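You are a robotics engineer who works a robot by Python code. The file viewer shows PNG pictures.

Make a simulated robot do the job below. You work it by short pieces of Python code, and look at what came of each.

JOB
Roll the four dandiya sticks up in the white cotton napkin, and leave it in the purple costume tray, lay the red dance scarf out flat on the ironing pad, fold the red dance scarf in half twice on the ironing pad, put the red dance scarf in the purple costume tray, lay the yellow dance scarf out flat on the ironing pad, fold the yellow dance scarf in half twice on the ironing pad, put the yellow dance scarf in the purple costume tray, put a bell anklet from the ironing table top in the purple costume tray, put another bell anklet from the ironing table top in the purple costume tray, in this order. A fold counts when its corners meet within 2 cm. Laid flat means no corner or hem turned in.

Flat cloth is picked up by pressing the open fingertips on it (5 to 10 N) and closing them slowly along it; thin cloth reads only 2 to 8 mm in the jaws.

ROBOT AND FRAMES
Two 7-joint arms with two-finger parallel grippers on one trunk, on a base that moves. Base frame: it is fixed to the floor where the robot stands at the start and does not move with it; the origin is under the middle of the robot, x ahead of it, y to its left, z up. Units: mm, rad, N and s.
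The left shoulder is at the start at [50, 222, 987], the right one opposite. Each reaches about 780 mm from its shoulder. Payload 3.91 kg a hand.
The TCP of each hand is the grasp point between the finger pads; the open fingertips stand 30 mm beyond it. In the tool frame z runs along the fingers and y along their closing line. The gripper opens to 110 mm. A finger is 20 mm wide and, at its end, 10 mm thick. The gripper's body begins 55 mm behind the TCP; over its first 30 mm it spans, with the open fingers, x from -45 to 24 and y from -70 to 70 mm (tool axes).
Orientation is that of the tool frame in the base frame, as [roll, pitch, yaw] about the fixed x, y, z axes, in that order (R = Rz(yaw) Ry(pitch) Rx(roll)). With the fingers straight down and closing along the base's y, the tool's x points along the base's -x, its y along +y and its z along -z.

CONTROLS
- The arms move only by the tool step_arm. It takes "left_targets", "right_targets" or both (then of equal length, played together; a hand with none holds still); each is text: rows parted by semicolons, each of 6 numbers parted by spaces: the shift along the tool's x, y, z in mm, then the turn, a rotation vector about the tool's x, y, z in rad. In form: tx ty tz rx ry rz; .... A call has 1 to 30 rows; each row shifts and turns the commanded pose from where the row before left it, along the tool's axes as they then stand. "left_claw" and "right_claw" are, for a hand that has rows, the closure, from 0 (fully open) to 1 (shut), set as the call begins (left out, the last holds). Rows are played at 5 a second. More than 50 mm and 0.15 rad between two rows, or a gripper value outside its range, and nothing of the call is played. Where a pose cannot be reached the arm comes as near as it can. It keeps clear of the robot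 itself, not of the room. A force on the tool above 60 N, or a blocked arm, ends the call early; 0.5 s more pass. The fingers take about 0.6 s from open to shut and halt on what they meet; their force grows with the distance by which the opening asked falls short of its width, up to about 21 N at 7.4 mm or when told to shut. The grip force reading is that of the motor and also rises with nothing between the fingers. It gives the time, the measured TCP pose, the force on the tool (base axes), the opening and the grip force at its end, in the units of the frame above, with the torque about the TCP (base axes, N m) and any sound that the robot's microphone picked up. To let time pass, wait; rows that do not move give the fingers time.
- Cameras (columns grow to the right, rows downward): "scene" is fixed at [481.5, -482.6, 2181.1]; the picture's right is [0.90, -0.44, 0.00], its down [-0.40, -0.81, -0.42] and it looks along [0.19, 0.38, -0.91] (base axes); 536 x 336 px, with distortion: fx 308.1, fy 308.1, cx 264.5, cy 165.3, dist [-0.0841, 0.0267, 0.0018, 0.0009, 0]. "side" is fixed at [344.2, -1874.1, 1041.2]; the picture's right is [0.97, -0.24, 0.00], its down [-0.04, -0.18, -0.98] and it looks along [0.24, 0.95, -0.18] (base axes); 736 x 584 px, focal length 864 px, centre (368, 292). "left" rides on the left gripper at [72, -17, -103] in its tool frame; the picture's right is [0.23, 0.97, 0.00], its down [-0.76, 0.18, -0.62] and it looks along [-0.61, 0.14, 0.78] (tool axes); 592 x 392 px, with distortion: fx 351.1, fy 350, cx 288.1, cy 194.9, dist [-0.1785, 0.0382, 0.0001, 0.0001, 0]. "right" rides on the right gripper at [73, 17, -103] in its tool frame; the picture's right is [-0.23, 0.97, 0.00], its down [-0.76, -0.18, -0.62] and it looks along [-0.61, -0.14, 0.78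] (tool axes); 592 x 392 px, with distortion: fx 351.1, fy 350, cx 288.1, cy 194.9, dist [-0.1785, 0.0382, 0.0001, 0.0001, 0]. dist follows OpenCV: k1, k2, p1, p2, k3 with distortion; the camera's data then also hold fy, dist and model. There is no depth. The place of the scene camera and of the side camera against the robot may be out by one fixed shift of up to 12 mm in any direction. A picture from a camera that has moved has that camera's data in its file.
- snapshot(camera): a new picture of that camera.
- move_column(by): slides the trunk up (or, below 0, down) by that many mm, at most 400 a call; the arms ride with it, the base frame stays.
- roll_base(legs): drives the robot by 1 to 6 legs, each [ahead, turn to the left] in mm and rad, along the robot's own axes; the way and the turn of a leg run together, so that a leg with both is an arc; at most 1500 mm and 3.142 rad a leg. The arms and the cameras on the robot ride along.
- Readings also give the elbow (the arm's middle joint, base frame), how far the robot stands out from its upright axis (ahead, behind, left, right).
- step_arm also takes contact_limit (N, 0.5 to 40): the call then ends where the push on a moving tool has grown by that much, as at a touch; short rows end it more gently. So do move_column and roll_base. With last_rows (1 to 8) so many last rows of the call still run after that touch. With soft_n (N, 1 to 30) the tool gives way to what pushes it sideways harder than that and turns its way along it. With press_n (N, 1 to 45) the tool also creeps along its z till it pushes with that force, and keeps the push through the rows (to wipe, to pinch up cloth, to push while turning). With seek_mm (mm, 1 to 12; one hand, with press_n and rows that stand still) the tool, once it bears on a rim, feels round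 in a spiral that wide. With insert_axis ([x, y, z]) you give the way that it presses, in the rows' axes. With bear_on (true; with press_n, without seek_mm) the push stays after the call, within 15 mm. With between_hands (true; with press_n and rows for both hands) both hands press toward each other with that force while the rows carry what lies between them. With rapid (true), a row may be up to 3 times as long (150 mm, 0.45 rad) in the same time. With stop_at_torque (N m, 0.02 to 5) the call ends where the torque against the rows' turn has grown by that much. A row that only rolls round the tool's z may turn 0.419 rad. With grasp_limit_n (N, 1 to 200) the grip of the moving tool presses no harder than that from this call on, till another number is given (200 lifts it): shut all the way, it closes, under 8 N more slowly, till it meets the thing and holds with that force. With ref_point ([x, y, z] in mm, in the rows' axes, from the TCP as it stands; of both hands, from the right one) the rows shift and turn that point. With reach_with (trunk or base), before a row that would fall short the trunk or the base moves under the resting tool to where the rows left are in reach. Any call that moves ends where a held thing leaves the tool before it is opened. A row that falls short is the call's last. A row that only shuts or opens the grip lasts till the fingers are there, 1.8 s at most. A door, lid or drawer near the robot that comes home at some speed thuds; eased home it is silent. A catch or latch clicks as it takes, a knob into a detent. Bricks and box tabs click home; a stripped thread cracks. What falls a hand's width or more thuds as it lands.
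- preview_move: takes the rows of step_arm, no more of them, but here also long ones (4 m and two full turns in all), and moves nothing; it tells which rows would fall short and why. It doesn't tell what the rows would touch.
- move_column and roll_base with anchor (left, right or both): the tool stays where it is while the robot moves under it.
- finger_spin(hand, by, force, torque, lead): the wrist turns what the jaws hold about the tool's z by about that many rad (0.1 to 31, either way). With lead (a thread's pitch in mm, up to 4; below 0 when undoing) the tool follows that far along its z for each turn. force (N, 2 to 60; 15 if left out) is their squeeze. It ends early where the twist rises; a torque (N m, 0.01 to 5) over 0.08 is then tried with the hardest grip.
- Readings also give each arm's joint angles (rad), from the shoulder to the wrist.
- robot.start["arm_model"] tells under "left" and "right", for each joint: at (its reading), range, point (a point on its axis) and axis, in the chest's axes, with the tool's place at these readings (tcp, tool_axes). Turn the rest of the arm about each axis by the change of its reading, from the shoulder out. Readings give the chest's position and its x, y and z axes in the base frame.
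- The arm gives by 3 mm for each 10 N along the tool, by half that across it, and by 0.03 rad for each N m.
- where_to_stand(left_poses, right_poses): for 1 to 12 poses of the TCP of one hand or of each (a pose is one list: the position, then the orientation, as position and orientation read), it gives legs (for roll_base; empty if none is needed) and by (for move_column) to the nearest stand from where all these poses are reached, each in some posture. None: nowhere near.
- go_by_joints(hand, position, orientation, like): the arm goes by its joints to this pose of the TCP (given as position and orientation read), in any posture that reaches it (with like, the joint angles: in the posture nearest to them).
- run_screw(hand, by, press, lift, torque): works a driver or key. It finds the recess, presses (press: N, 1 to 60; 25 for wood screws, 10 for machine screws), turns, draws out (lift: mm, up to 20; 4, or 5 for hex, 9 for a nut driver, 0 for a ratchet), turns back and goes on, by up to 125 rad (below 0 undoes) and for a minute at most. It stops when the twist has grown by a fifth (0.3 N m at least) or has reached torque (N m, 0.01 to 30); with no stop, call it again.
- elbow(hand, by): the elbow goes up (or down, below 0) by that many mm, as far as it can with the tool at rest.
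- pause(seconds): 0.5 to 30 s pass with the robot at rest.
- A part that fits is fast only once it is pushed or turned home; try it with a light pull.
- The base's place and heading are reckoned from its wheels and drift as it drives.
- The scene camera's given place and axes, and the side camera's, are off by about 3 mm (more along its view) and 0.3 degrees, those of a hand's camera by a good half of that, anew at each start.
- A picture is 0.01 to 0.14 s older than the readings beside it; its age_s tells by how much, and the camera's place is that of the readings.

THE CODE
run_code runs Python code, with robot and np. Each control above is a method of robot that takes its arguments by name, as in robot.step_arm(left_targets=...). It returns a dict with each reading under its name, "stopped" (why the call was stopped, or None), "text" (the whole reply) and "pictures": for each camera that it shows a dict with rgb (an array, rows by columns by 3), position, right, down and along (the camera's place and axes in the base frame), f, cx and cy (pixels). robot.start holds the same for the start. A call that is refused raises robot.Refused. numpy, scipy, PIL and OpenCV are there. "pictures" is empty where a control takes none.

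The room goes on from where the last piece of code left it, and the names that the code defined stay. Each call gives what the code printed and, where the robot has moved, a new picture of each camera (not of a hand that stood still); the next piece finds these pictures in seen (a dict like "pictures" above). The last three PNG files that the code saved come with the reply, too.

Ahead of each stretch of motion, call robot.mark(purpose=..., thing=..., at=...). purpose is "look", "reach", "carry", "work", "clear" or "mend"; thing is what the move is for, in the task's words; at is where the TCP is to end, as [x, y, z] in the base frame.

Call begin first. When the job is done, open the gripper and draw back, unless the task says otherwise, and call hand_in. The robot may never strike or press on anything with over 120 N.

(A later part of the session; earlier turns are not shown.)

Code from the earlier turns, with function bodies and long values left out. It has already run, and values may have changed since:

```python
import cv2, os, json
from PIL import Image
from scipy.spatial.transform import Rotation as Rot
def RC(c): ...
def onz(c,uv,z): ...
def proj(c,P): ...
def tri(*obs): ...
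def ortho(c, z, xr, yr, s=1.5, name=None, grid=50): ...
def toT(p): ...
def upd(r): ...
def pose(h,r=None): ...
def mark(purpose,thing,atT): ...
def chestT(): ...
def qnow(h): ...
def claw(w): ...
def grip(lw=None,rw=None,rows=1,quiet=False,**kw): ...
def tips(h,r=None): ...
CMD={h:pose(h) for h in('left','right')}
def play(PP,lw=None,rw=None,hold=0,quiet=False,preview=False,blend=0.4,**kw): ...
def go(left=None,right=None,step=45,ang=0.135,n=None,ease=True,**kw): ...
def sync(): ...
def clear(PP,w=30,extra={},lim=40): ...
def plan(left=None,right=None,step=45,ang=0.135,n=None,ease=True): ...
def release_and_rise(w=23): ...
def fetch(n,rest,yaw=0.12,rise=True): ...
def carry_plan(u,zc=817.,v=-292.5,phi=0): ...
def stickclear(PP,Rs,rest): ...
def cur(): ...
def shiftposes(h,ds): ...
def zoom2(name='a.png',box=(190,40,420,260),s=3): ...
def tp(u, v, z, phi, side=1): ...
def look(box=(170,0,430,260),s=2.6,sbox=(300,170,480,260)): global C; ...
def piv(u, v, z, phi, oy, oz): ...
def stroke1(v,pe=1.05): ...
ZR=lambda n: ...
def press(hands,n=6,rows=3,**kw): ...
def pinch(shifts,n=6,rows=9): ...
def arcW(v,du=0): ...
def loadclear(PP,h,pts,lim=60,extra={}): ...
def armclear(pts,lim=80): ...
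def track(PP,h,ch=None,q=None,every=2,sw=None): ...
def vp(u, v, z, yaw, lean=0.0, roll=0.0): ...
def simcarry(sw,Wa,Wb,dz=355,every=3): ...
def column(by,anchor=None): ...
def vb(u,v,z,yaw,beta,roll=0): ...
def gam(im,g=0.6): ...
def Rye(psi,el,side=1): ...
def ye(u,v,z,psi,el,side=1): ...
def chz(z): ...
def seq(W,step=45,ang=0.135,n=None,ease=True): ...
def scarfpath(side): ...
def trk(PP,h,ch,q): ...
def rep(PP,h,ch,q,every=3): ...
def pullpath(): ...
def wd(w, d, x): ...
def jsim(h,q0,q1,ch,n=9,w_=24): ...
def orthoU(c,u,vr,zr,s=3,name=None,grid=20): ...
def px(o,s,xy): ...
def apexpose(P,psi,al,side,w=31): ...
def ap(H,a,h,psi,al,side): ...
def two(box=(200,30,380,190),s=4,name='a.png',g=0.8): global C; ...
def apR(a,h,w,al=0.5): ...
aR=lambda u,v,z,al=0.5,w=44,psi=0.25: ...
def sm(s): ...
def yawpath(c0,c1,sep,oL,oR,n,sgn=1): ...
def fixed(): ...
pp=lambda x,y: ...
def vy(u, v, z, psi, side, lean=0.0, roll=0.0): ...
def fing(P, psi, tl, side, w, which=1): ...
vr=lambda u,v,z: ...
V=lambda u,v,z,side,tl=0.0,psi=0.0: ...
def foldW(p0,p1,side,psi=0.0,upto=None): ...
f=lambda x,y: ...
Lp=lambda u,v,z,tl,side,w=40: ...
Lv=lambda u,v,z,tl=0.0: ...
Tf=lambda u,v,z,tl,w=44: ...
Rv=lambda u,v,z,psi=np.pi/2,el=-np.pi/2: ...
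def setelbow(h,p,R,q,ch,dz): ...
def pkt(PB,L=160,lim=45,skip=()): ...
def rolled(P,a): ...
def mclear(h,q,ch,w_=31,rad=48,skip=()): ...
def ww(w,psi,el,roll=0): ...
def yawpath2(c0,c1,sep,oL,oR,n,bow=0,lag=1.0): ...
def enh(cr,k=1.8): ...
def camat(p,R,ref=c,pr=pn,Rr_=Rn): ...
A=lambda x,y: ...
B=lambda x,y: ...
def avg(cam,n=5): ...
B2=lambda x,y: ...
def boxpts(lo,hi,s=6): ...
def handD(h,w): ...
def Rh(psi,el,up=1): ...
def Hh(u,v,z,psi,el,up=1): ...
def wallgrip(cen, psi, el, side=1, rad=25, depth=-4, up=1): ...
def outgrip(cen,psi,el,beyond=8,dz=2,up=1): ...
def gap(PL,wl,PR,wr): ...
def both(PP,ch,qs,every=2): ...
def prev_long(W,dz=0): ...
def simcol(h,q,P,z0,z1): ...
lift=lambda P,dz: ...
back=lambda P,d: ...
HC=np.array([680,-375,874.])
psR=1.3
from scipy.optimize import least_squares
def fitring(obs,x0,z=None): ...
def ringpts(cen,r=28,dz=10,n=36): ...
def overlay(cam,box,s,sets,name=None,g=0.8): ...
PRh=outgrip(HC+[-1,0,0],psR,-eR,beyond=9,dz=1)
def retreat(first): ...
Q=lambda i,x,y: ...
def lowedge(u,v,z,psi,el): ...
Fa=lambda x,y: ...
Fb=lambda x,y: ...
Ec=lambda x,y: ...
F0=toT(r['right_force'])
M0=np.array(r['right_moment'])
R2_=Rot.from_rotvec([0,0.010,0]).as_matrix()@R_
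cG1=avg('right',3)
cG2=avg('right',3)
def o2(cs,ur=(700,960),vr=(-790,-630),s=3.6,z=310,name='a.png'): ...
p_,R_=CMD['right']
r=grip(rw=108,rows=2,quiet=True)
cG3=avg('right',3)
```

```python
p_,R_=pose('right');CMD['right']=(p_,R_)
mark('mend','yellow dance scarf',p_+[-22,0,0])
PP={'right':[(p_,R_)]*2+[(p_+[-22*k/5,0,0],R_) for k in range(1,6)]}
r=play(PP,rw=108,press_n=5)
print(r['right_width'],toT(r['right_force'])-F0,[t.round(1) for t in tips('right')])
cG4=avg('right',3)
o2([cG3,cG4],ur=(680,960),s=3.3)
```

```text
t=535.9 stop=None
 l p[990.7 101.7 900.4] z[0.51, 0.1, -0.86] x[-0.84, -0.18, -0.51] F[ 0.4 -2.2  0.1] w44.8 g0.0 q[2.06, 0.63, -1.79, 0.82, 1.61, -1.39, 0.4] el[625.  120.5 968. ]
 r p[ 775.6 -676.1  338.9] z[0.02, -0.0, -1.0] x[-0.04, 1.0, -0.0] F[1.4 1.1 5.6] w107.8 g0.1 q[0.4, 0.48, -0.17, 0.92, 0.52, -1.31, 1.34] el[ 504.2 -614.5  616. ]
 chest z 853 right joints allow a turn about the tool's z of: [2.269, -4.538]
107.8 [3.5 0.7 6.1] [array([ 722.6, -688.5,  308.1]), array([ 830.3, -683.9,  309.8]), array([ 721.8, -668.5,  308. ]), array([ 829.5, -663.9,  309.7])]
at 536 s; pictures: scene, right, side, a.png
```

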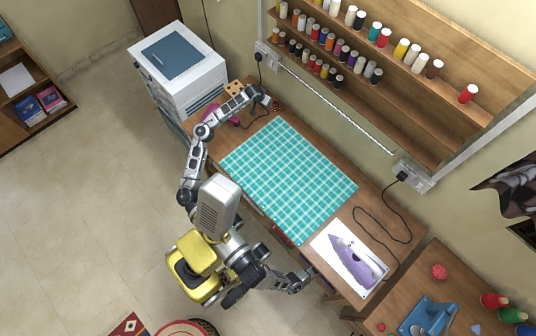

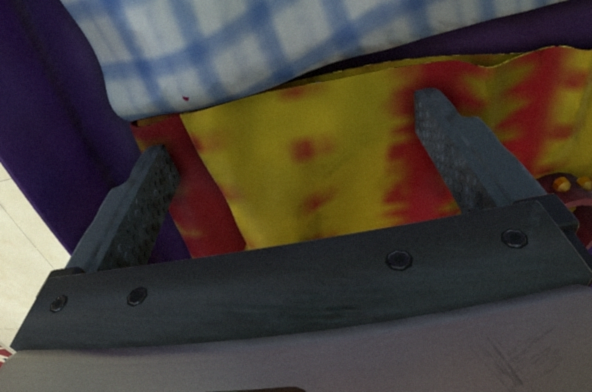

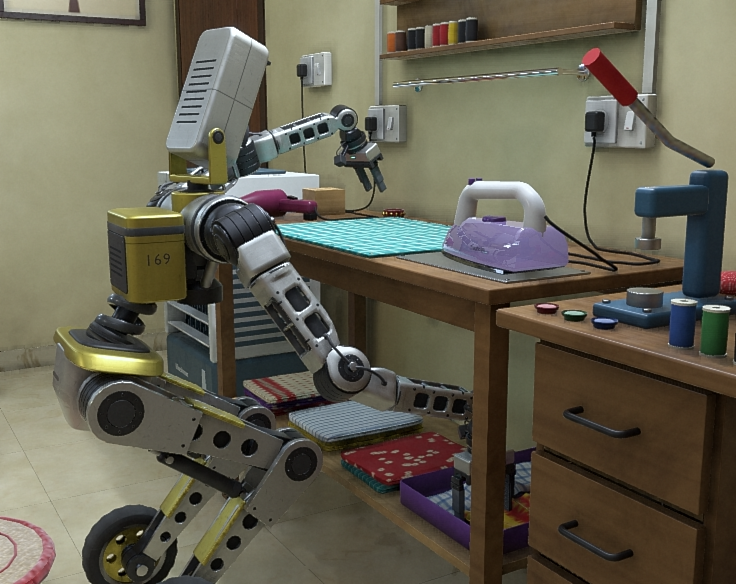

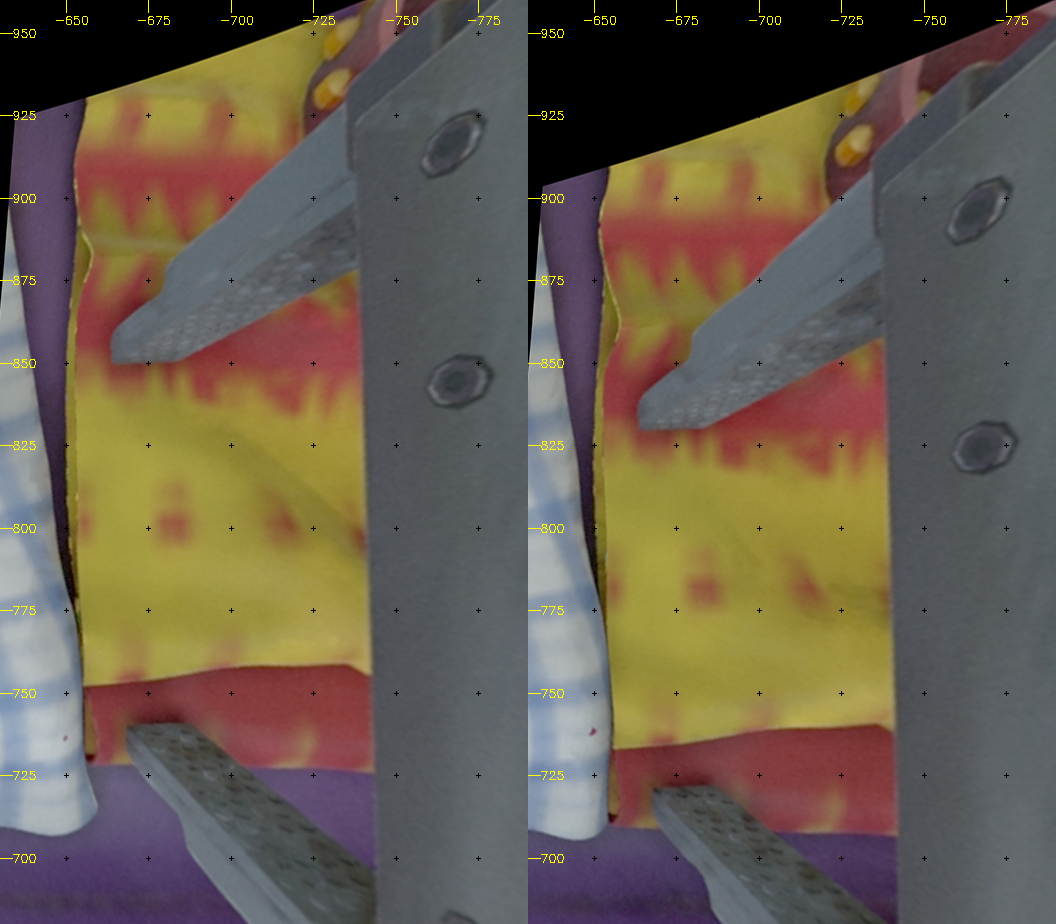

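```python
def tiltv(u,v,z,a,psi=0.0):
    R=Rot.from_rotvec([-a,0,0]).as_matrix()@Rye(psi,-np.pi/2,1);return (np.array([u,v,z],float)-30*R[:,2],R)
S2=tiltv(849,-680,312,0.15,0.0);print(S2[1][:,2],S2[1][:,0])
mark('mend','yellow dance scarf',S2[0])
p_,R_=CMD['right']
r=go(right=[(p_+[0,0,14],R_),(p_+[6,0,40],R_),tiltv(812,-679,372,0.08)],step=22,rw=108,quiet=True)
r=column(820-853,'left')
PP=plan(right=[lift(S2,26)],step=25)
q=rep({'right':PP['right']+[S2]},'right',chestT(),qnow('right'),1)
pv=play({'right':PP['right']+[lift(S2,12),lift(S2,-4)]},preview=True)
if 'every row' in pv['text']:
    r=play(PP,rw=98)
    cH0=avg('right',4);o2([cG4,cH0],ur=(680,990),s=3)
    Image.fromarray(gam(cH0['rgb'],0.55)).save('b.png')
```

```text
[ 0.  -0.1 -1. ] [ 0.   1.  -0.1]
t=538.7 stop=None
 l p[991.  101.  900.9] z[0.5, 0.1, -0.86] x[-0.84, -0.18, -0.51] F[-0.2 -0.7 -0.6] w44.8 g0.1 q[2.1, 0.55, -1.78, 0.67, 1.62, -1.45, 0.32] el[631.3  99.8 949. ]
 r p[ 809.7 -677.   366.1] z[-0.01, -0.08, -1.0] x[0.0, 1.0, -0.08] F[-2.6  0.9  0.7] w108.2 g0.1 q[0.51, 0.48, -0.21, 1.0, 0.44, -1.48, 1.46] el[ 528.7 -616.5  598. ]
 chest z 820 
r 0 [ 822. -680.  337.] [0.56, 0.47, -0.23, 0.94, 0.42, -1.46, 1.46] e0 el [ 542. -611.  603.] wr [ 823. -657.  556.] {}
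r 1 [ 841. -680.  338.] [0.64, 0.43, -0.27, 0.81, 0.37, -1.41, 1.46] e0 el [ 563. -602.  614.] wr [ 841. -650.  556.] {}
r 2 [ 849. -680.  338.] [0.68, 0.42, -0.28, 0.76, 0.35, -1.39, 1.45] e0 el [ 572. -597.  619.] wr [ 849. -647.  556.] {}
r 3 [ 849. -680.  312.] [0.72, 0.38, -0.3, 0.59, 0.34, -1.27, 1.43] e0 el [ 583. -587.  624.] wr [ 849. -647.  530.] {'apron': 49}
5 rows: every row is in reach
t=539.6 stop=None
 l p[991.1 101.2 900.2] z[0.5, 0.1, -0.86] x[-0.84, -0.18, -0.51] F[-0.4 -0.8 -0.6] w44.8 g0.1 q[2.1, 0.55, -1.78, 0.67, 1.62, -1.45, 0.32] el[630.4 100.1 949. ]
 r p[ 849.2 -675.2  367.6] z[-0.0, -0.15, -0.99] x[-0.0, 0.99, -0.15] F[-1.9  0.6 -0.5] w98.0 g0.1 q[0.68, 0.41, -0.28, 0.75, 0.35, -1.39, 1.45] el[ 572.  -597.1  619. ]
 chest z 820 right joints allow a turn about the tool's z of: [1.745, -4.712]
at 540 s; pictures: scene, right, side, a.png, b.png
```

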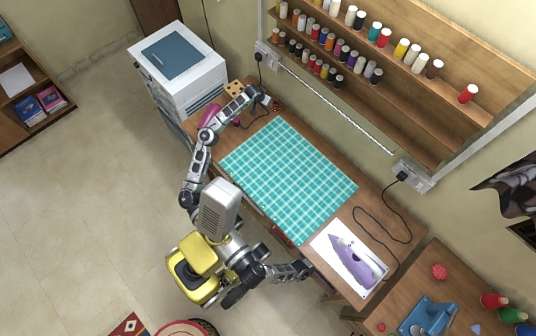

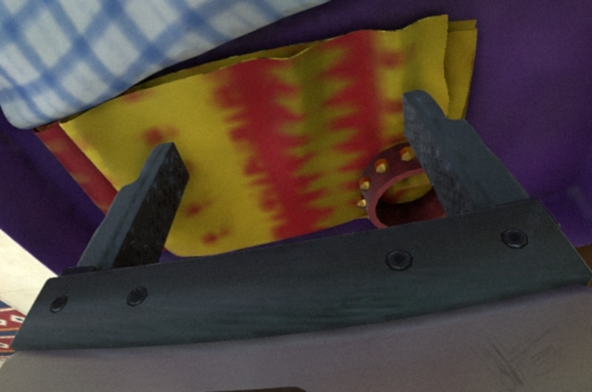

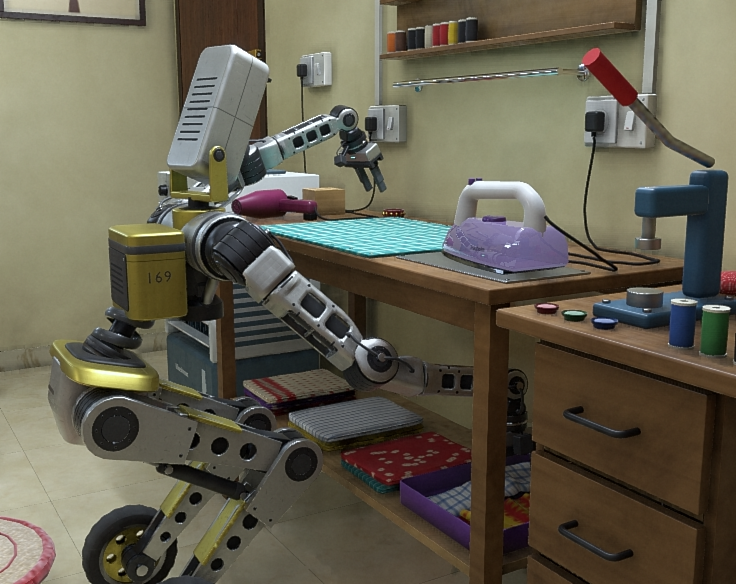

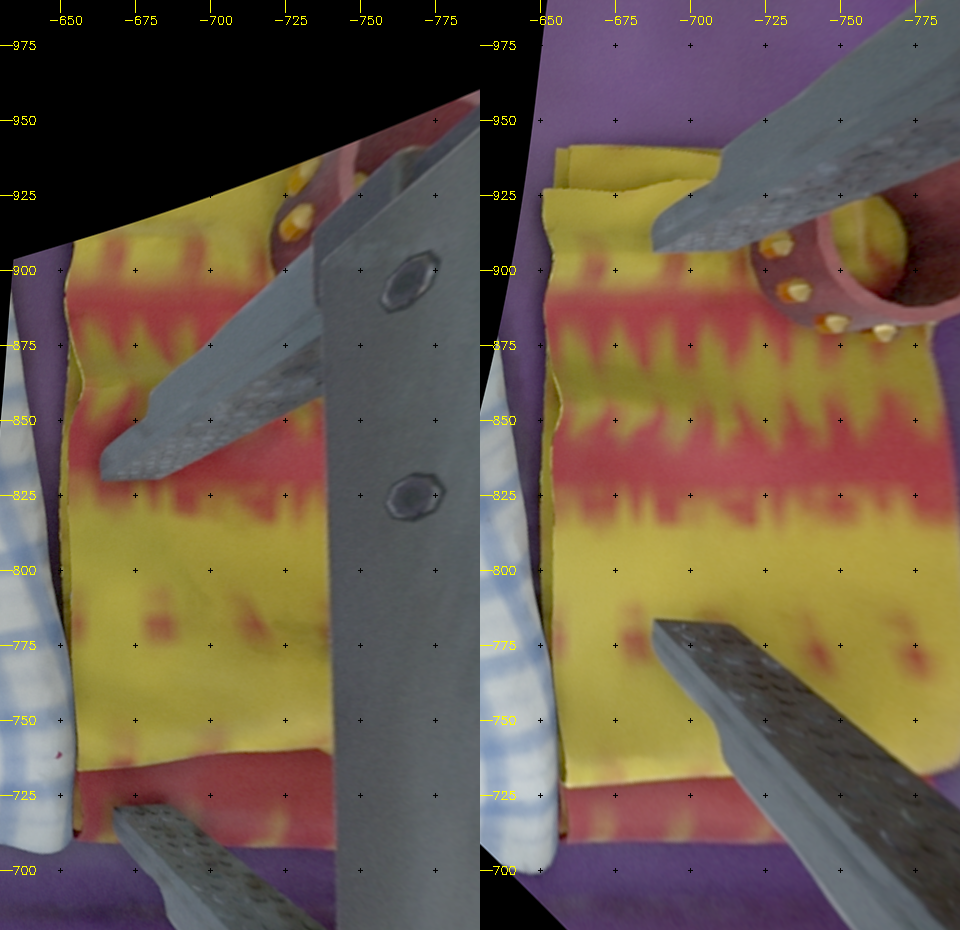

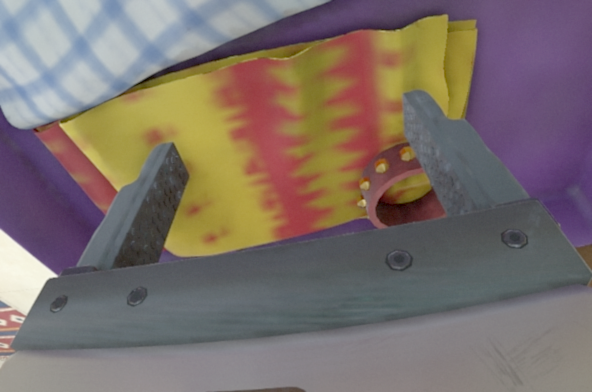

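```python
S2=tiltv(850,-679,312,0.15,0.0)
r=go(right=[lift(S2,1.5)],step=14,rw=98,quiet=True)
F0=toT(r['right_force']);M0=np.array(r['right_moment'])
r=press(['right'],6,4)
print([t.round(1) for t in tips('right')],toT(r['right_force'])-F0,np.round(toT(np.array(r['right_moment'])-M0)*1000))
cH1=avg('right',3)
r=upd(robot.step_arm(right_targets=ZR(3),right_claw=claw(108),press_n=6));sync()
print(r['right_width'],[t.round(1) for t in tips('right')],toT(r['right_force'])-F0,np.round(toT(np.array(r['right_moment'])-M0)*1000))
cH2=avg('right',3);o2([cH1,cH2],ur=(720,980),s=3.6)
```

```text
[array([ 801.8, -688.8,  312.6]), array([ 899.8, -688.8,  312.8]), array([ 801.8, -669. ,  309.7]), array([ 899.8, -669. ,  309.8])] [-0.6  1.1  4. ] [-107.   63. -120.]
107.6 [array([ 797.2, -689.3,  312.5]), array([ 904.8, -689.1,  312.6]), array([ 797.2, -669.5,  309.6]), array([ 904.8, -669.4,  309.8])] [0.4 1.2 4. ] [-63.  71. -80.]
at 543 s; pictures: scene, right, side, a.png
```

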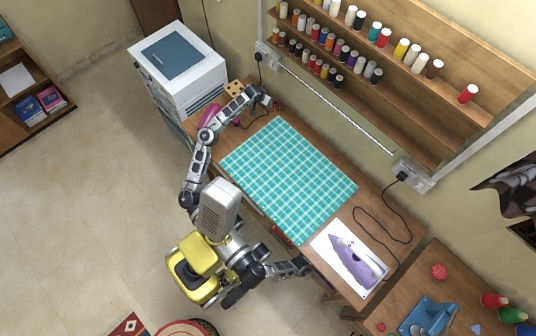

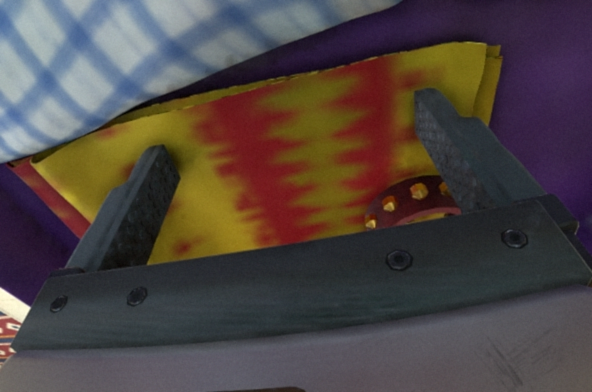

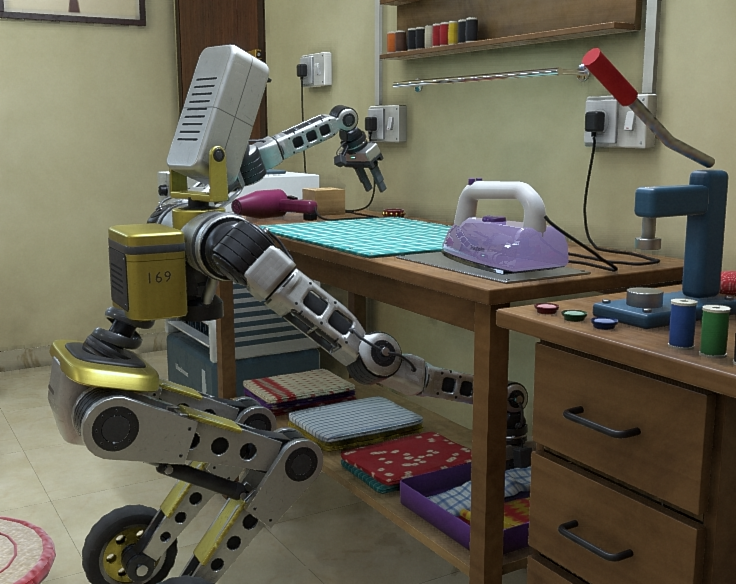

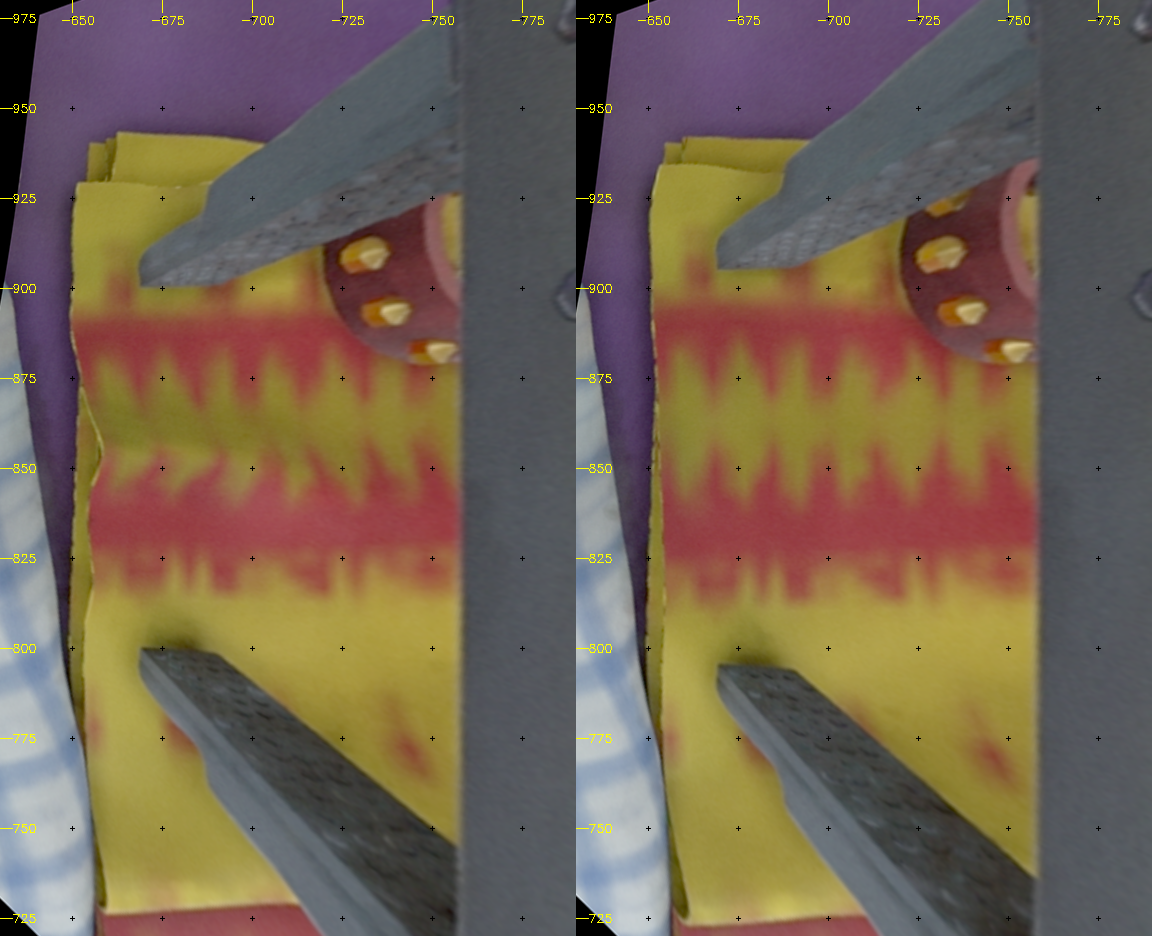

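```python
p_,R_=CMD['right']
mark('clear','yellow dance scarf',Hh(745,-700,440,0.0,-0.65)[0])
r=go(right=[(p_+[0,0,10],R_),(p_+[-3,0,40],R_)],step=20,rw=108,quiet=True)
cI0=avg('right',4)
PP=plan(right=[Hh(775,-695,425,0.0,-0.62)],step=35,ang=0.135)
q=rep(PP,'right',chestT(),qnow('right'),4);clear(PP,86,lim=50)
pv=play(PP,preview=True)
if 'every row' in pv['text']:
    r=play(PP,rw=86)
    cI1=avg('right',4)
    ims=[];offs=[]
    for cam in(cI0,cI1):
        x,y=proj(cam,np.array([[936,-656,308.]]))[0].astype(int);x0,y0=x-25,max(0,y-25)
        ims.append(cv2.resize(enh(gam(cam['rgb'],0.55)[y0:y0+50,x0:x0+50],1.5),None,fx=10,fy=10,interpolation=cv2.INTER_CUBIC));offs.append((x0,y0))
    Image.fromarray(np.hstack(ims)).save('b.png')
    o2([cI0,cI1],ur=(690,990),vr=(-810,-620),s=3)
```

```text
r 0 [ 844. -679.  353.] [0.61, 0.44, -0.21, 0.91, 0.38, -1.45, 1.51] e0 el [ 555. -606.  610.] wr [ 837. -655.  572.] {}
r 4 [ 824. -679.  372.] [0.33, 0.47, 0.1, 1.26, 0.55, -1.41, 1.8] e0 el [ 487. -617.  576.] wr [ 764. -696.  583.] {}
r 8 [ 804. -683.  393.] [0.09, 0.36, 0.4, 1.52, 0.66, -1.28, 2.05] e0 el [ 427. -590.  547.] wr [ 686. -713.  577.] {'legR': 48}
r 12 [ 783. -691.  417.] [-0.05, 0.14, 0.64, 1.71, 0.73, -1.11, 2.24] e0 el [ 387. -532.  527.] wr [ 616. -704.  560.] {'base': 40}
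r 14 [ 775. -695.  425.] [-0.07, 0.05, 0.7, 1.76, 0.75, -1.04, 2.3] e0 el [ 379. -507.  523.] wr [ 596. -695.  553.] {'base': 36}
right 15 rows, near: {'tray': (3, 0), 'legR': (43, 12)}
15 rows: every row is in reach
t=547.2 stop=None
 l p[991.2 101.1 900.3] z[0.5, 0.1, -0.86] x[-0.84, -0.18, -0.51] F[ 0.7 -0.6 -1.1] w44.8 g0.0 q[2.09, 0.55, -1.78, 0.67, 1.62, -1.45, 0.32] el[630.7 101.  949. ]
 r p[ 750.9 -694.9  440.5] z[0.81, 0.0, -0.58] x[0.58, -0.0, 0.81] F[-0.9 -0.3  0.1] w86.2 g0.1 q[-0.09, 0.07, 0.68, 1.76, 0.76, -1.01, 2.32] el[ 375.1 -511.6  525. ]
 chest z 821 right joints allow a turn about the tool's z of: [0.0, -6.283]
at 547 s; pictures: scene, right, side, b.png, a.png
```

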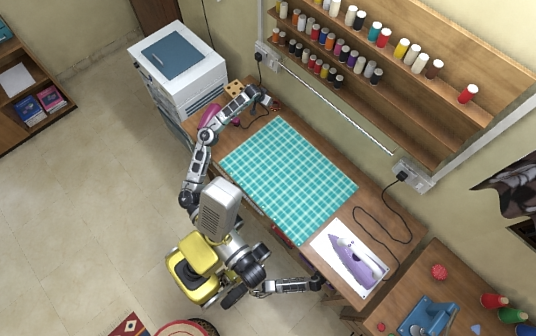

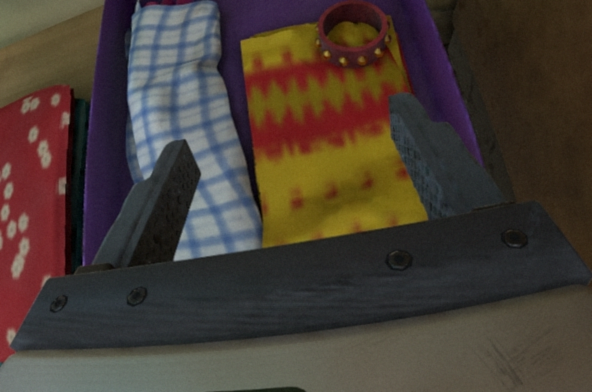

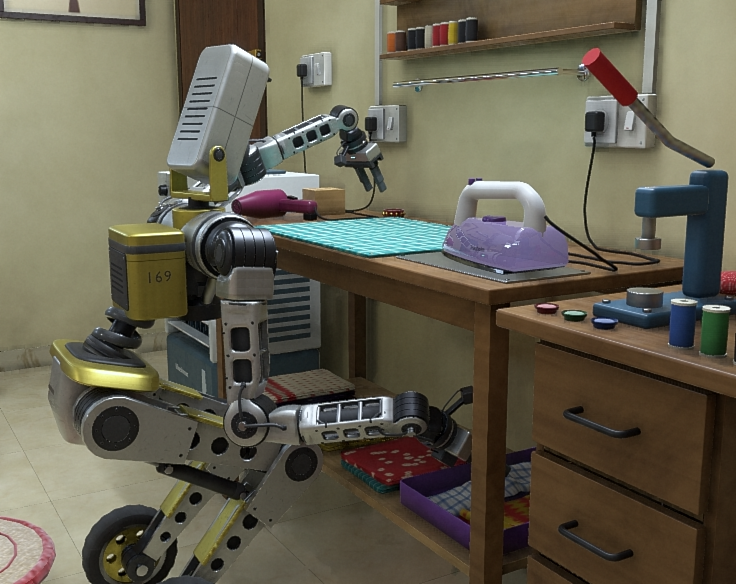

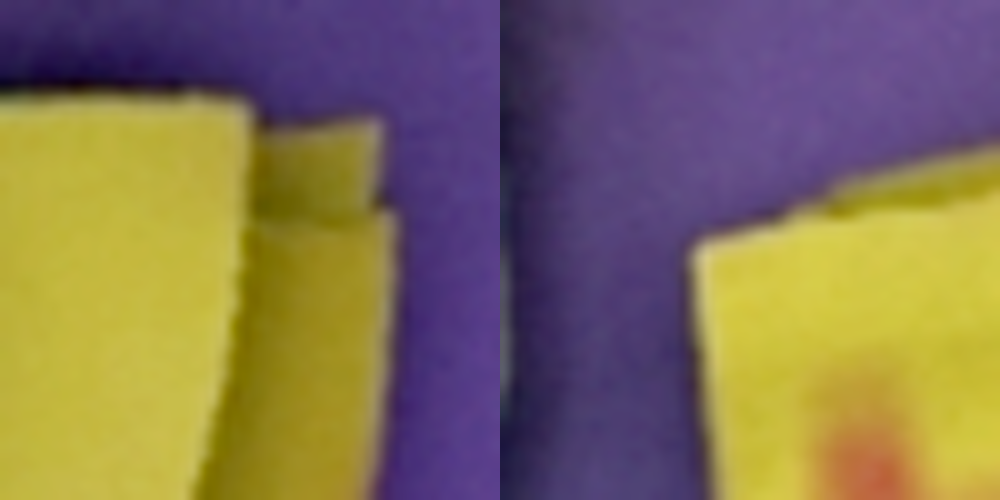

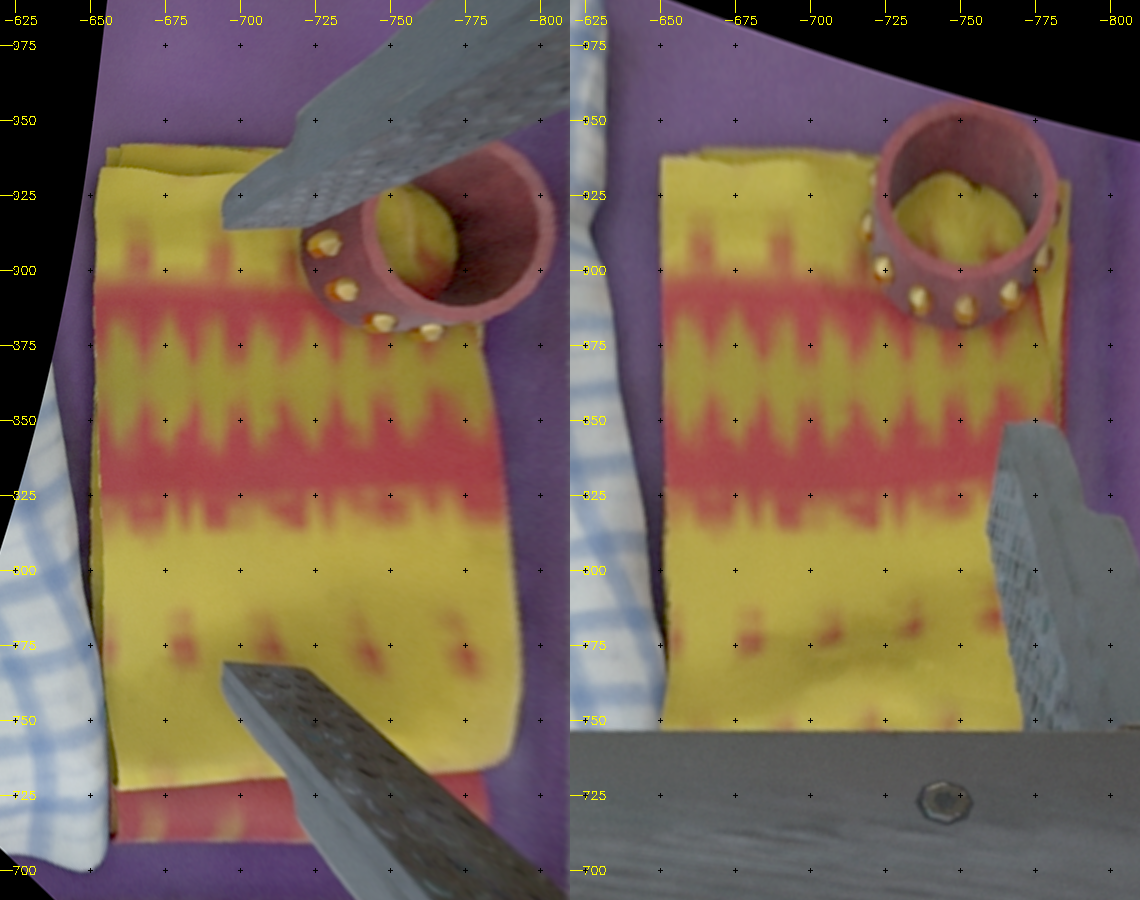

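```python
top=tri((cI0,Q(0,256,97)),(cI1,Q(1,690,243)));l2=tri((cI0,Q(0,399,208)),(cI1,Q(1,828,192)))
a1=onz(cI0,Q(0,385,117),303.5);a2=onz(cI0,Q(0,399,208),305)
print(top,l2,a1,a2,np.linalg.norm(top[0]-a1).round(1),np.linalg.norm(top[0]-a2).round(1))
A2=np.array([1051.5,86.3,811.])
G2=wallgrip(A2,0.2,-1.0,rad=25.5,up=-1)
dP=-0.35;PLh2=wallgrip(HC,psR-np.pi/2+dP,-1.0,rad=25.5,up=-1)
for d_ in(-0.25,-0.35,-0.45):
    P_=wallgrip(HC,psR-np.pi/2+d_,-1.0,rad=25.5,up=-1);print(d_,gap(P_,9,PRh,86),gap(P_,9,PRh,61)[0],gap(P_,24,PRh,61)[0],[gap(back(P_,k),24,PRh,61)[0] for k in(12,28)])
q=rep(seq({'left':[CMD['left'],back(G2,24),G2]},step=25),'left',chestT(),qnow('left'),1)
WRu=[CMD['right'],Hh(690,-700,478,0.04,-0.56),Hh(560,-698,580,0.25,-0.48),Hh(530,-688,745,0.48,-0.33),Hh(543,-625,856,0.82,-0.35),Hh(608,-528,900,1.15,-0.5),back(PRh,75)]
Ru=seq({'right':WRu},step=42,ang=0.125);q=rep(Ru,'right',chestT(),qnow('right'),3);clear(Ru,86,lim=50)
pv=play({'right':Ru['right']+[back(PRh,35),PRh]},preview=True)
cl=avg('left',4)
overlay(cl,(180,10,310,130),7,[(ringpts(A2),(0,255,0)),(ringpts(A2,24),(0,255,0)),(ringpts(A2,28,-10),(255,255,0))],'a.png');
```

```text
(array([ 932.4, -651.3,  315.9]), [0.4, 0.4]) (array([ 944.9, -662.4,  304.8]), [0.1, 0.1]) [ 944.3 -658.   303.5] [ 944.7 -662.2  305. ] 18.4 19.7
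-0.25 (21, [-6.0, -66.0, -55.0], [24.0, -48.0, -55.0]) 14 10 [10, 13]
-0.35 (25, [-10.0, 4.0, 30.0], [10.0, 43.0, 30.0]) 13 11 [11, 15]
-0.45 (21, [-10.0, 4.0, 30.0], [10.0, 43.0, 30.0]) 11 12 [12, 16]
l 0 [1013.  106.  864.] [2.07, 0.55, -1.78, 0.67, 1.62, -1.42, 0.32] e0 el [634. 101. 944.] wr [ 901.   83. 1052.] {}
l 1 [1024.  107.  847.] [2.04, 0.55, -1.78, 0.66, 1.61, -1.37, 0.32] e0 el [638.  99. 935.] wr [ 909.   84. 1034.] {'table': 46}
l 2 [1034.  109.  830.] [2.0, 0.54, -1.78, 0.64, 1.61, -1.33, 0.31] e0 el [644.  97. 927.] wr [ 918.   85. 1016.] {'table': 39, 'dryerh': 48}
l 3 [1045.  111.  814.] [1.96, 0.51, -1.78, 0.58, 1.61, -1.29, 0.28] e0 el [651.  89. 918.] wr [928.  87. 999.] {'table': 32, 'dryerh': 35}
l 4 [1049.  112.  807.] [1.94, 0.5, -1.78, 0.54, 1.62, -1.28, 0.26] e0 el [654.  85. 914.] wr [932.  88. 992.] {'table': 28, 'dryerh': 31}
r 0 [ 753. -696.  438.] [-0.15, 0.07, 0.72, 1.84, 0.82, -1.05, 2.31] e0 el [ 356. -511.  526.] wr [ 572. -698.  563.] {'base': 39}
r 3 [ 655. -699.  506.] [-0.42, 0.08, 0.95, 2.11, 1.2, -1.21, 2.24] e0 el [ 275. -514.  547.] wr [ 467. -718.  619.] {}
r 6 [ 560. -698.  581.] [-0.64, 0.11, 1.28, 2.2, 1.67, -1.43, 2.13] e0 el [ 215. -525.  582.] wr [ 371. -746.  682.] {}
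r 9 [ 538. -691.  702.] [-0.69, 0.34, 1.56, 2.2, 2.06, -1.58, 2.31] e0 el [ 209. -591.  610.] wr [ 351. -774.  781.] {}
r 12 [ 538. -649.  813.] [-0.75, 0.68, 1.74, 2.17, 2.39, -1.62, 2.53] e0 el [ 229. -676.  663.] wr [ 378. -781.  887.] {}
r 15 [ 579. -571.  880.] [-0.8, 1.11, 1.74, 2.15, 2.53, -1.52, 2.66] e0 el [ 295. -751.  744.] wr [ 471. -739.  973.] {}
r 18 [ 638. -475.  906.] [-0.86, 1.57, 1.67, 2.1, 2.53, -1.33, 2.71] e0 el [ 393. -776.  835.] wr [ 575. -651. 1022.] {}
r 20 [ 664. -427.  912.] [-0.88, 1.78, 1.64, 2.05, 2.51, -1.25, 2.73] e0 el [ 442. -766.  874.] wr [ 616. -602. 1037.] {}
right 21 rows, near: {'legR': (42, 2), 'table': (36, 12), 'ironh': (46, 19)}
23 rows: every row is in reach
at 547 s; pictures: scene, side, a.png
```

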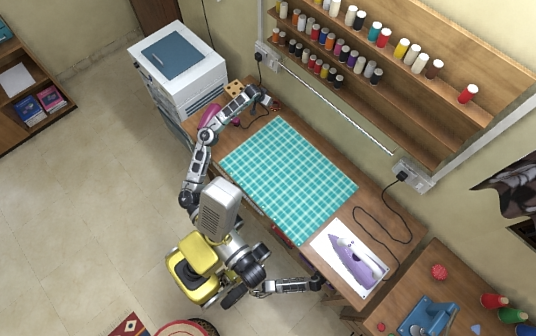

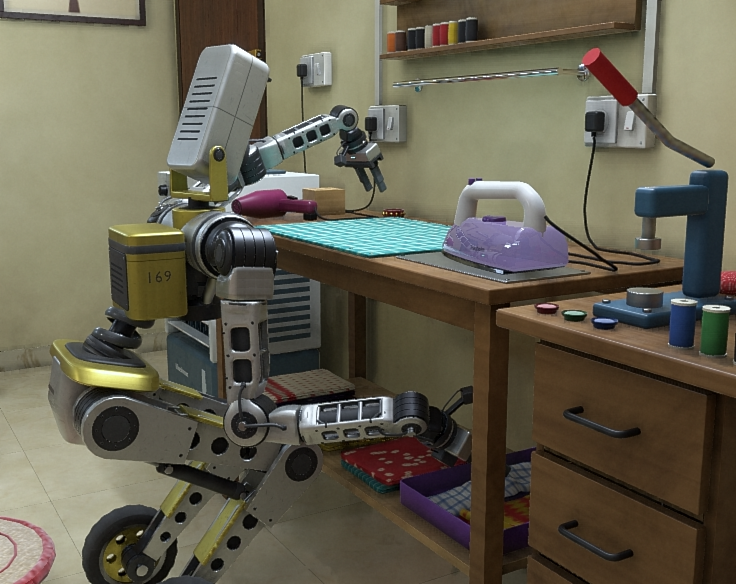

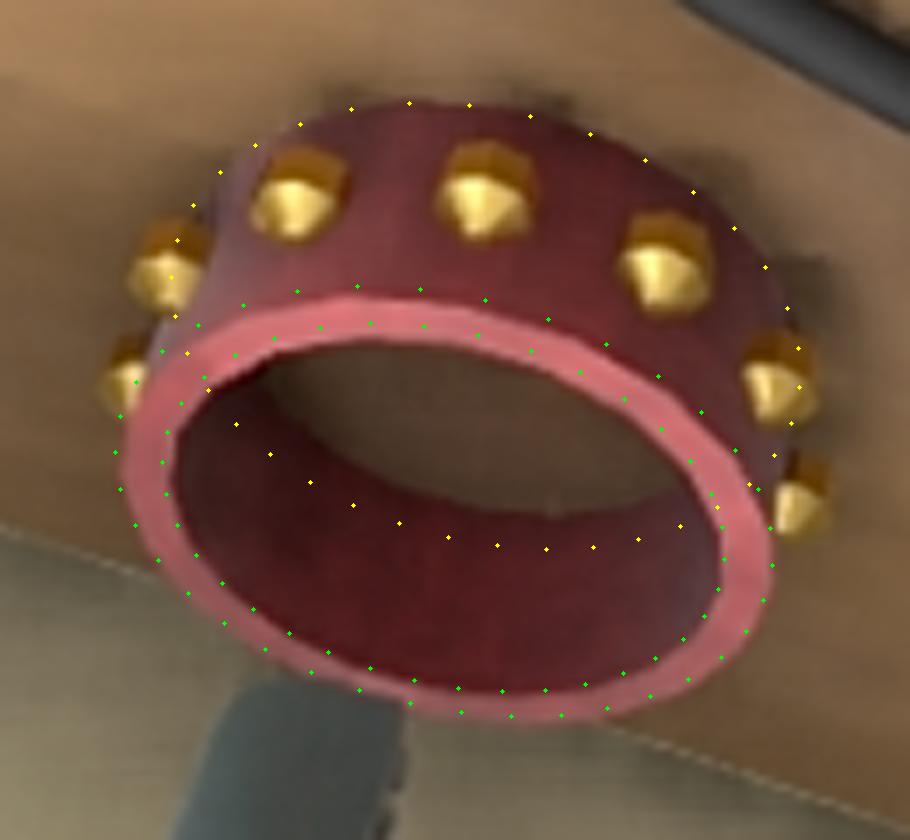

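```python
A2=np.array([1051.8,87.0,811.])
G2=wallgrip(A2,0.2,-1.0,rad=25.5,up=-1)
mark('reach','bell anklet',G2[0])
n=len(Ru['right'])
Lp_=seq({'left':[CMD['left'],back(G2,26)]},n=6)['left']
PP={'left':[CMD['left']]*(n-6)+Lp_,'right':Ru['right']}
r=play(PP,lw=45,rw=86)
if not r['stopped']:
    r=go(left=[G2],n=4,lw=45,contact_limit=7)
    print([t.round(1) for t in tips('left')])
    if not r['stopped']:
        r=grip(lw=0,rows=1,grasp_limit_n=16)
cl=avg('left',3);Image.fromarray(gam(cl['rgb'],0.8)).save('a.png')
```

```text
t=551.9 stop=None
 l p[1019.3  106.5  854.3] z[0.53, 0.1, -0.84] x[-0.82, -0.17, -0.54] F[ 0.8 -1.3 -0.1] w44.8 g0.0 q[1.99, 0.54, -1.76, 0.63, 1.59, -1.33, 0.3] el[644.4  98.  924. ]
 r p[ 658.  -448.6  927.4] z[0.22, 0.79, -0.57] x[0.15, 0.55, 0.82] F[-2.2  0.2  0.2] w86.2 g0.1 q[-0.82, 1.79, 1.56, 2.05, 2.52, -1.23, 2.72] el[ 440.7 -765.7  878. ]
 chest z 821 left joints allow a turn about the tool's z of: [3.316, -2.618] | right joints allow a turn about the tool's z of: [0.349, -5.76]
t=553.4 stop=None
 l p[1033.5  109.3  832.2] z[0.53, 0.1, -0.84] x[-0.82, -0.17, -0.54] F[-1.  -0.2 -0.3] w44.8 g0.1 q[1.93, 0.5, -1.74, 0.53, 1.59, -1.29, 0.26] el[655.   84.4 912. ]
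 r p[ 657.8 -448.9  927.5] z[0.22, 0.79, -0.57] x[0.15, 0.55, 0.82] F[-2.2  0.1 -0.1] w86.2 g0.0 q[-0.82, 1.78, 1.57, 2.06, 2.52, -1.23, 2.72] el[ 440.7 -765.7  877. ]
 chest z 821 left joints allow a turn about the tool's z of: [3.142, -2.618]
[array([1062.2,   92.2,  812.5]), array([1053.2,  136.1,  812.3]), array([1045.7,   88.8,  801.7]), array([1036.7,  132.7,  801.4])]
t=554.8 stop=None
 l p[1033.5  109.   832.4] z[0.53, 0.1, -0.84] x[-0.82, -0.17, -0.54] F[-1.4 -0.  -0.3] w9.6 g14.1 q[1.93, 0.49, -1.74, 0.53, 1.59, -1.29, 0.26] el[655.9  84.2 912. ]
 r p[ 657.8 -448.9  927.5] z[0.22, 0.79, -0.57] x[0.15, 0.55, 0.82] F[-2.3  0.1 -0.1] w86.2 g0.0 q[-0.82, 1.78, 1.57, 2.06, 2.52, -1.23, 2.72] el[ 440.7 -765.7  877. ]
 chest z 821 left joints allow a turn about the tool's z of: [3.142, -2.618]
at 555 s; pictures: scene, right, left, side, a.png
```

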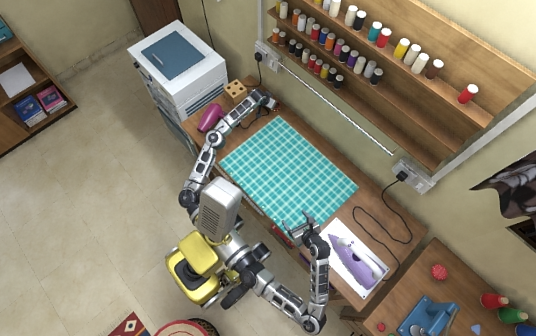

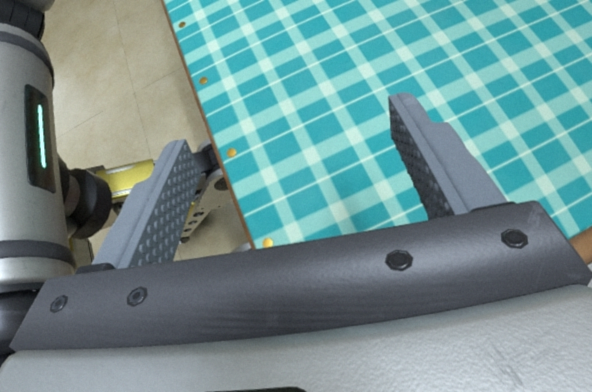

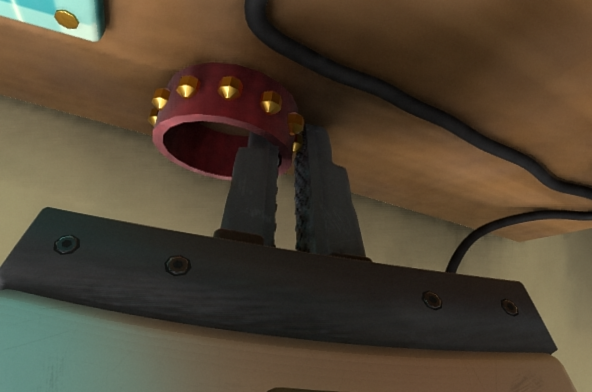

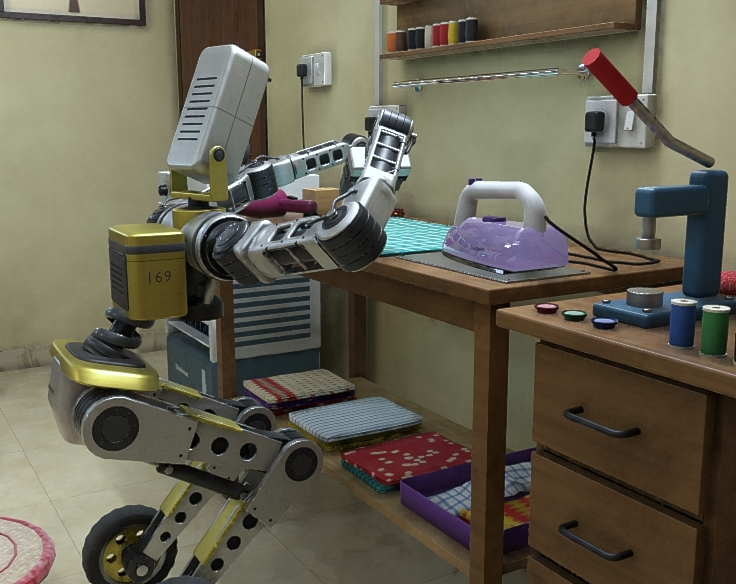

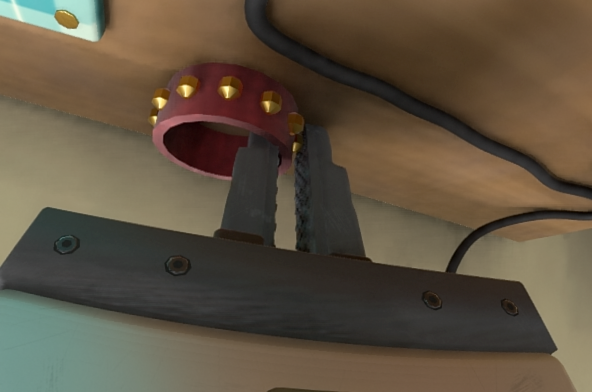

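```python
bl=[onz(cl,uv,811) for uv in[(271,101),(230,88),(186,87),(160,99),(295,124)]]
f=lambda x:[np.linalg.norm(b[:2]-x[:2])-x[2] for b in bl];s=least_squares(f,[1052,87,29]).x;print(s)
az=np.array([np.arctan2(b[1]-A2[1],b[0]-A2[0]) for b in bl]);az2=np.array([np.arctan2(b[1]-s[1],b[0]-s[0]) for b in bl])
print(np.degrees(az).round(),np.degrees(az2).round())
for d_ in(-0.25,-0.3,-0.35,-0.4,-0.45):
    rot=(psR-np.pi/2+d_)-0.2
    print(d_,((np.degrees(az2+rot-(psR-np.pi/2))+15)%30-15).round())
```

```text
[1051.    86.2   29.3]
[ 166. -167. -136. -107.  135.] [ 164. -168. -136. -106.  132.]
-0.25 [-12. -13. -12. -12. -13.]
-0.3 [-15.  14. -15. -14.  14.]
-0.35 [12. 11. 12. 13. 11.]
-0.4 [ 9.  8. 10. 10.  8.]
-0.45 [6. 5. 7. 7. 5.]
at 555 s; pictures: none, as the robot has not moved
```

```python
dP=-0.46
PLh2=wallgrip(HC,psR-np.pi/2+dP,-1.0,rad=25.5,up=-1)
mark('carry','bell anklet',PLh2[0])
L5p=plan(left=[lift(back(G2,22),22),Hh(985,60,872,0.12,-1.0,-1),Hh(790,-215,882,-0.45,-1.0,-1),PLh2],step=42)
q=rep(L5p,'left',chestT(),qnow('left'),4);clear(L5p,10)
print([gap(P,10,CMD['right'],86)[0] for P in L5p['left'][-5:]])
pv=play(L5p,preview=True)
if 'every row is in reach' in pv['text']:
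    r=play(L5p,lw=0)
    cl=avg('left',3);cr=avg('right',3)
    overlay(cr,(200,0,380,150),5,[(ringpts(HC),(0,255,0)),(ringpts(HC,24),(0,255,0)),(ringpts(HC,28,-10),(255,255,0))],'a.png')
    print(gap(pose('left'),9,PRh,86))
```

```text
l 0 [1042.  111.  832.] [1.97, 0.48, -1.74, 0.51, 1.59, -1.33, 0.24] e0 el [652.  81. 924.] wr [ 925.   88. 1017.] {'table': 36, 'dryerh': 47}
l 4 [943.   1. 874.] [2.17, 0.72, -1.72, 1.3, 1.61, -1.46, 0.59] e0 el [598. 144. 951.] wr [ 824.    1. 1059.] {}
l 8 [ 847. -135.  879.] [2.23, 0.68, -1.62, 1.68, 1.73, -1.46, 0.78] e0 el [595. 133. 970.] wr [ 733. -102. 1064.] {}
l 12 [ 753. -273.  877.] [2.27, 0.44, -1.51, 1.81, 1.83, -1.39, 0.92] e0 el [ 612.   69. 1000.] wr [ 652. -210. 1062.] {}
l 15 [ 699. -358.  870.] [2.28, 0.22, -1.46, 1.78, 1.85, -1.33, 0.96] e0 el [ 620.    7. 1014.] wr [ 610. -278. 1055.] {}
left 16 rows, near: {'table': (19, 0)}
[156, 121, 85, 50, 38]
16 rows: every row is in reach
t=558.4 stop=None
 l p[ 687.7 -347.7  894.5] z[0.4, -0.35, -0.84] x[-0.63, 0.56, -0.54] F[ 1.2  0.5 -1.1] w9.6 g14.6 q[2.3, 0.22, -1.48, 1.77, 1.86, -1.31, 0.95] el[ 617.1    6.  1018. ]
 r p[ 657.8 -448.8  927.5] z[0.22, 0.79, -0.57] x[0.15, 0.55, 0.82] F[-2.6 -0.4  0.5] w86.2 g0.2 q[-0.82, 1.78, 1.57, 2.05, 2.52, -1.23, 2.72] el[ 440.7 -765.7  877. ]
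 chest z 820 left joints allow a turn about the tool's z of: [4.014, -2.443]
(20, [-10.0, 4.0, 30.0], [10.0, 43.0, 30.0])
at 558 s; pictures: scene, left, side, a.png
```

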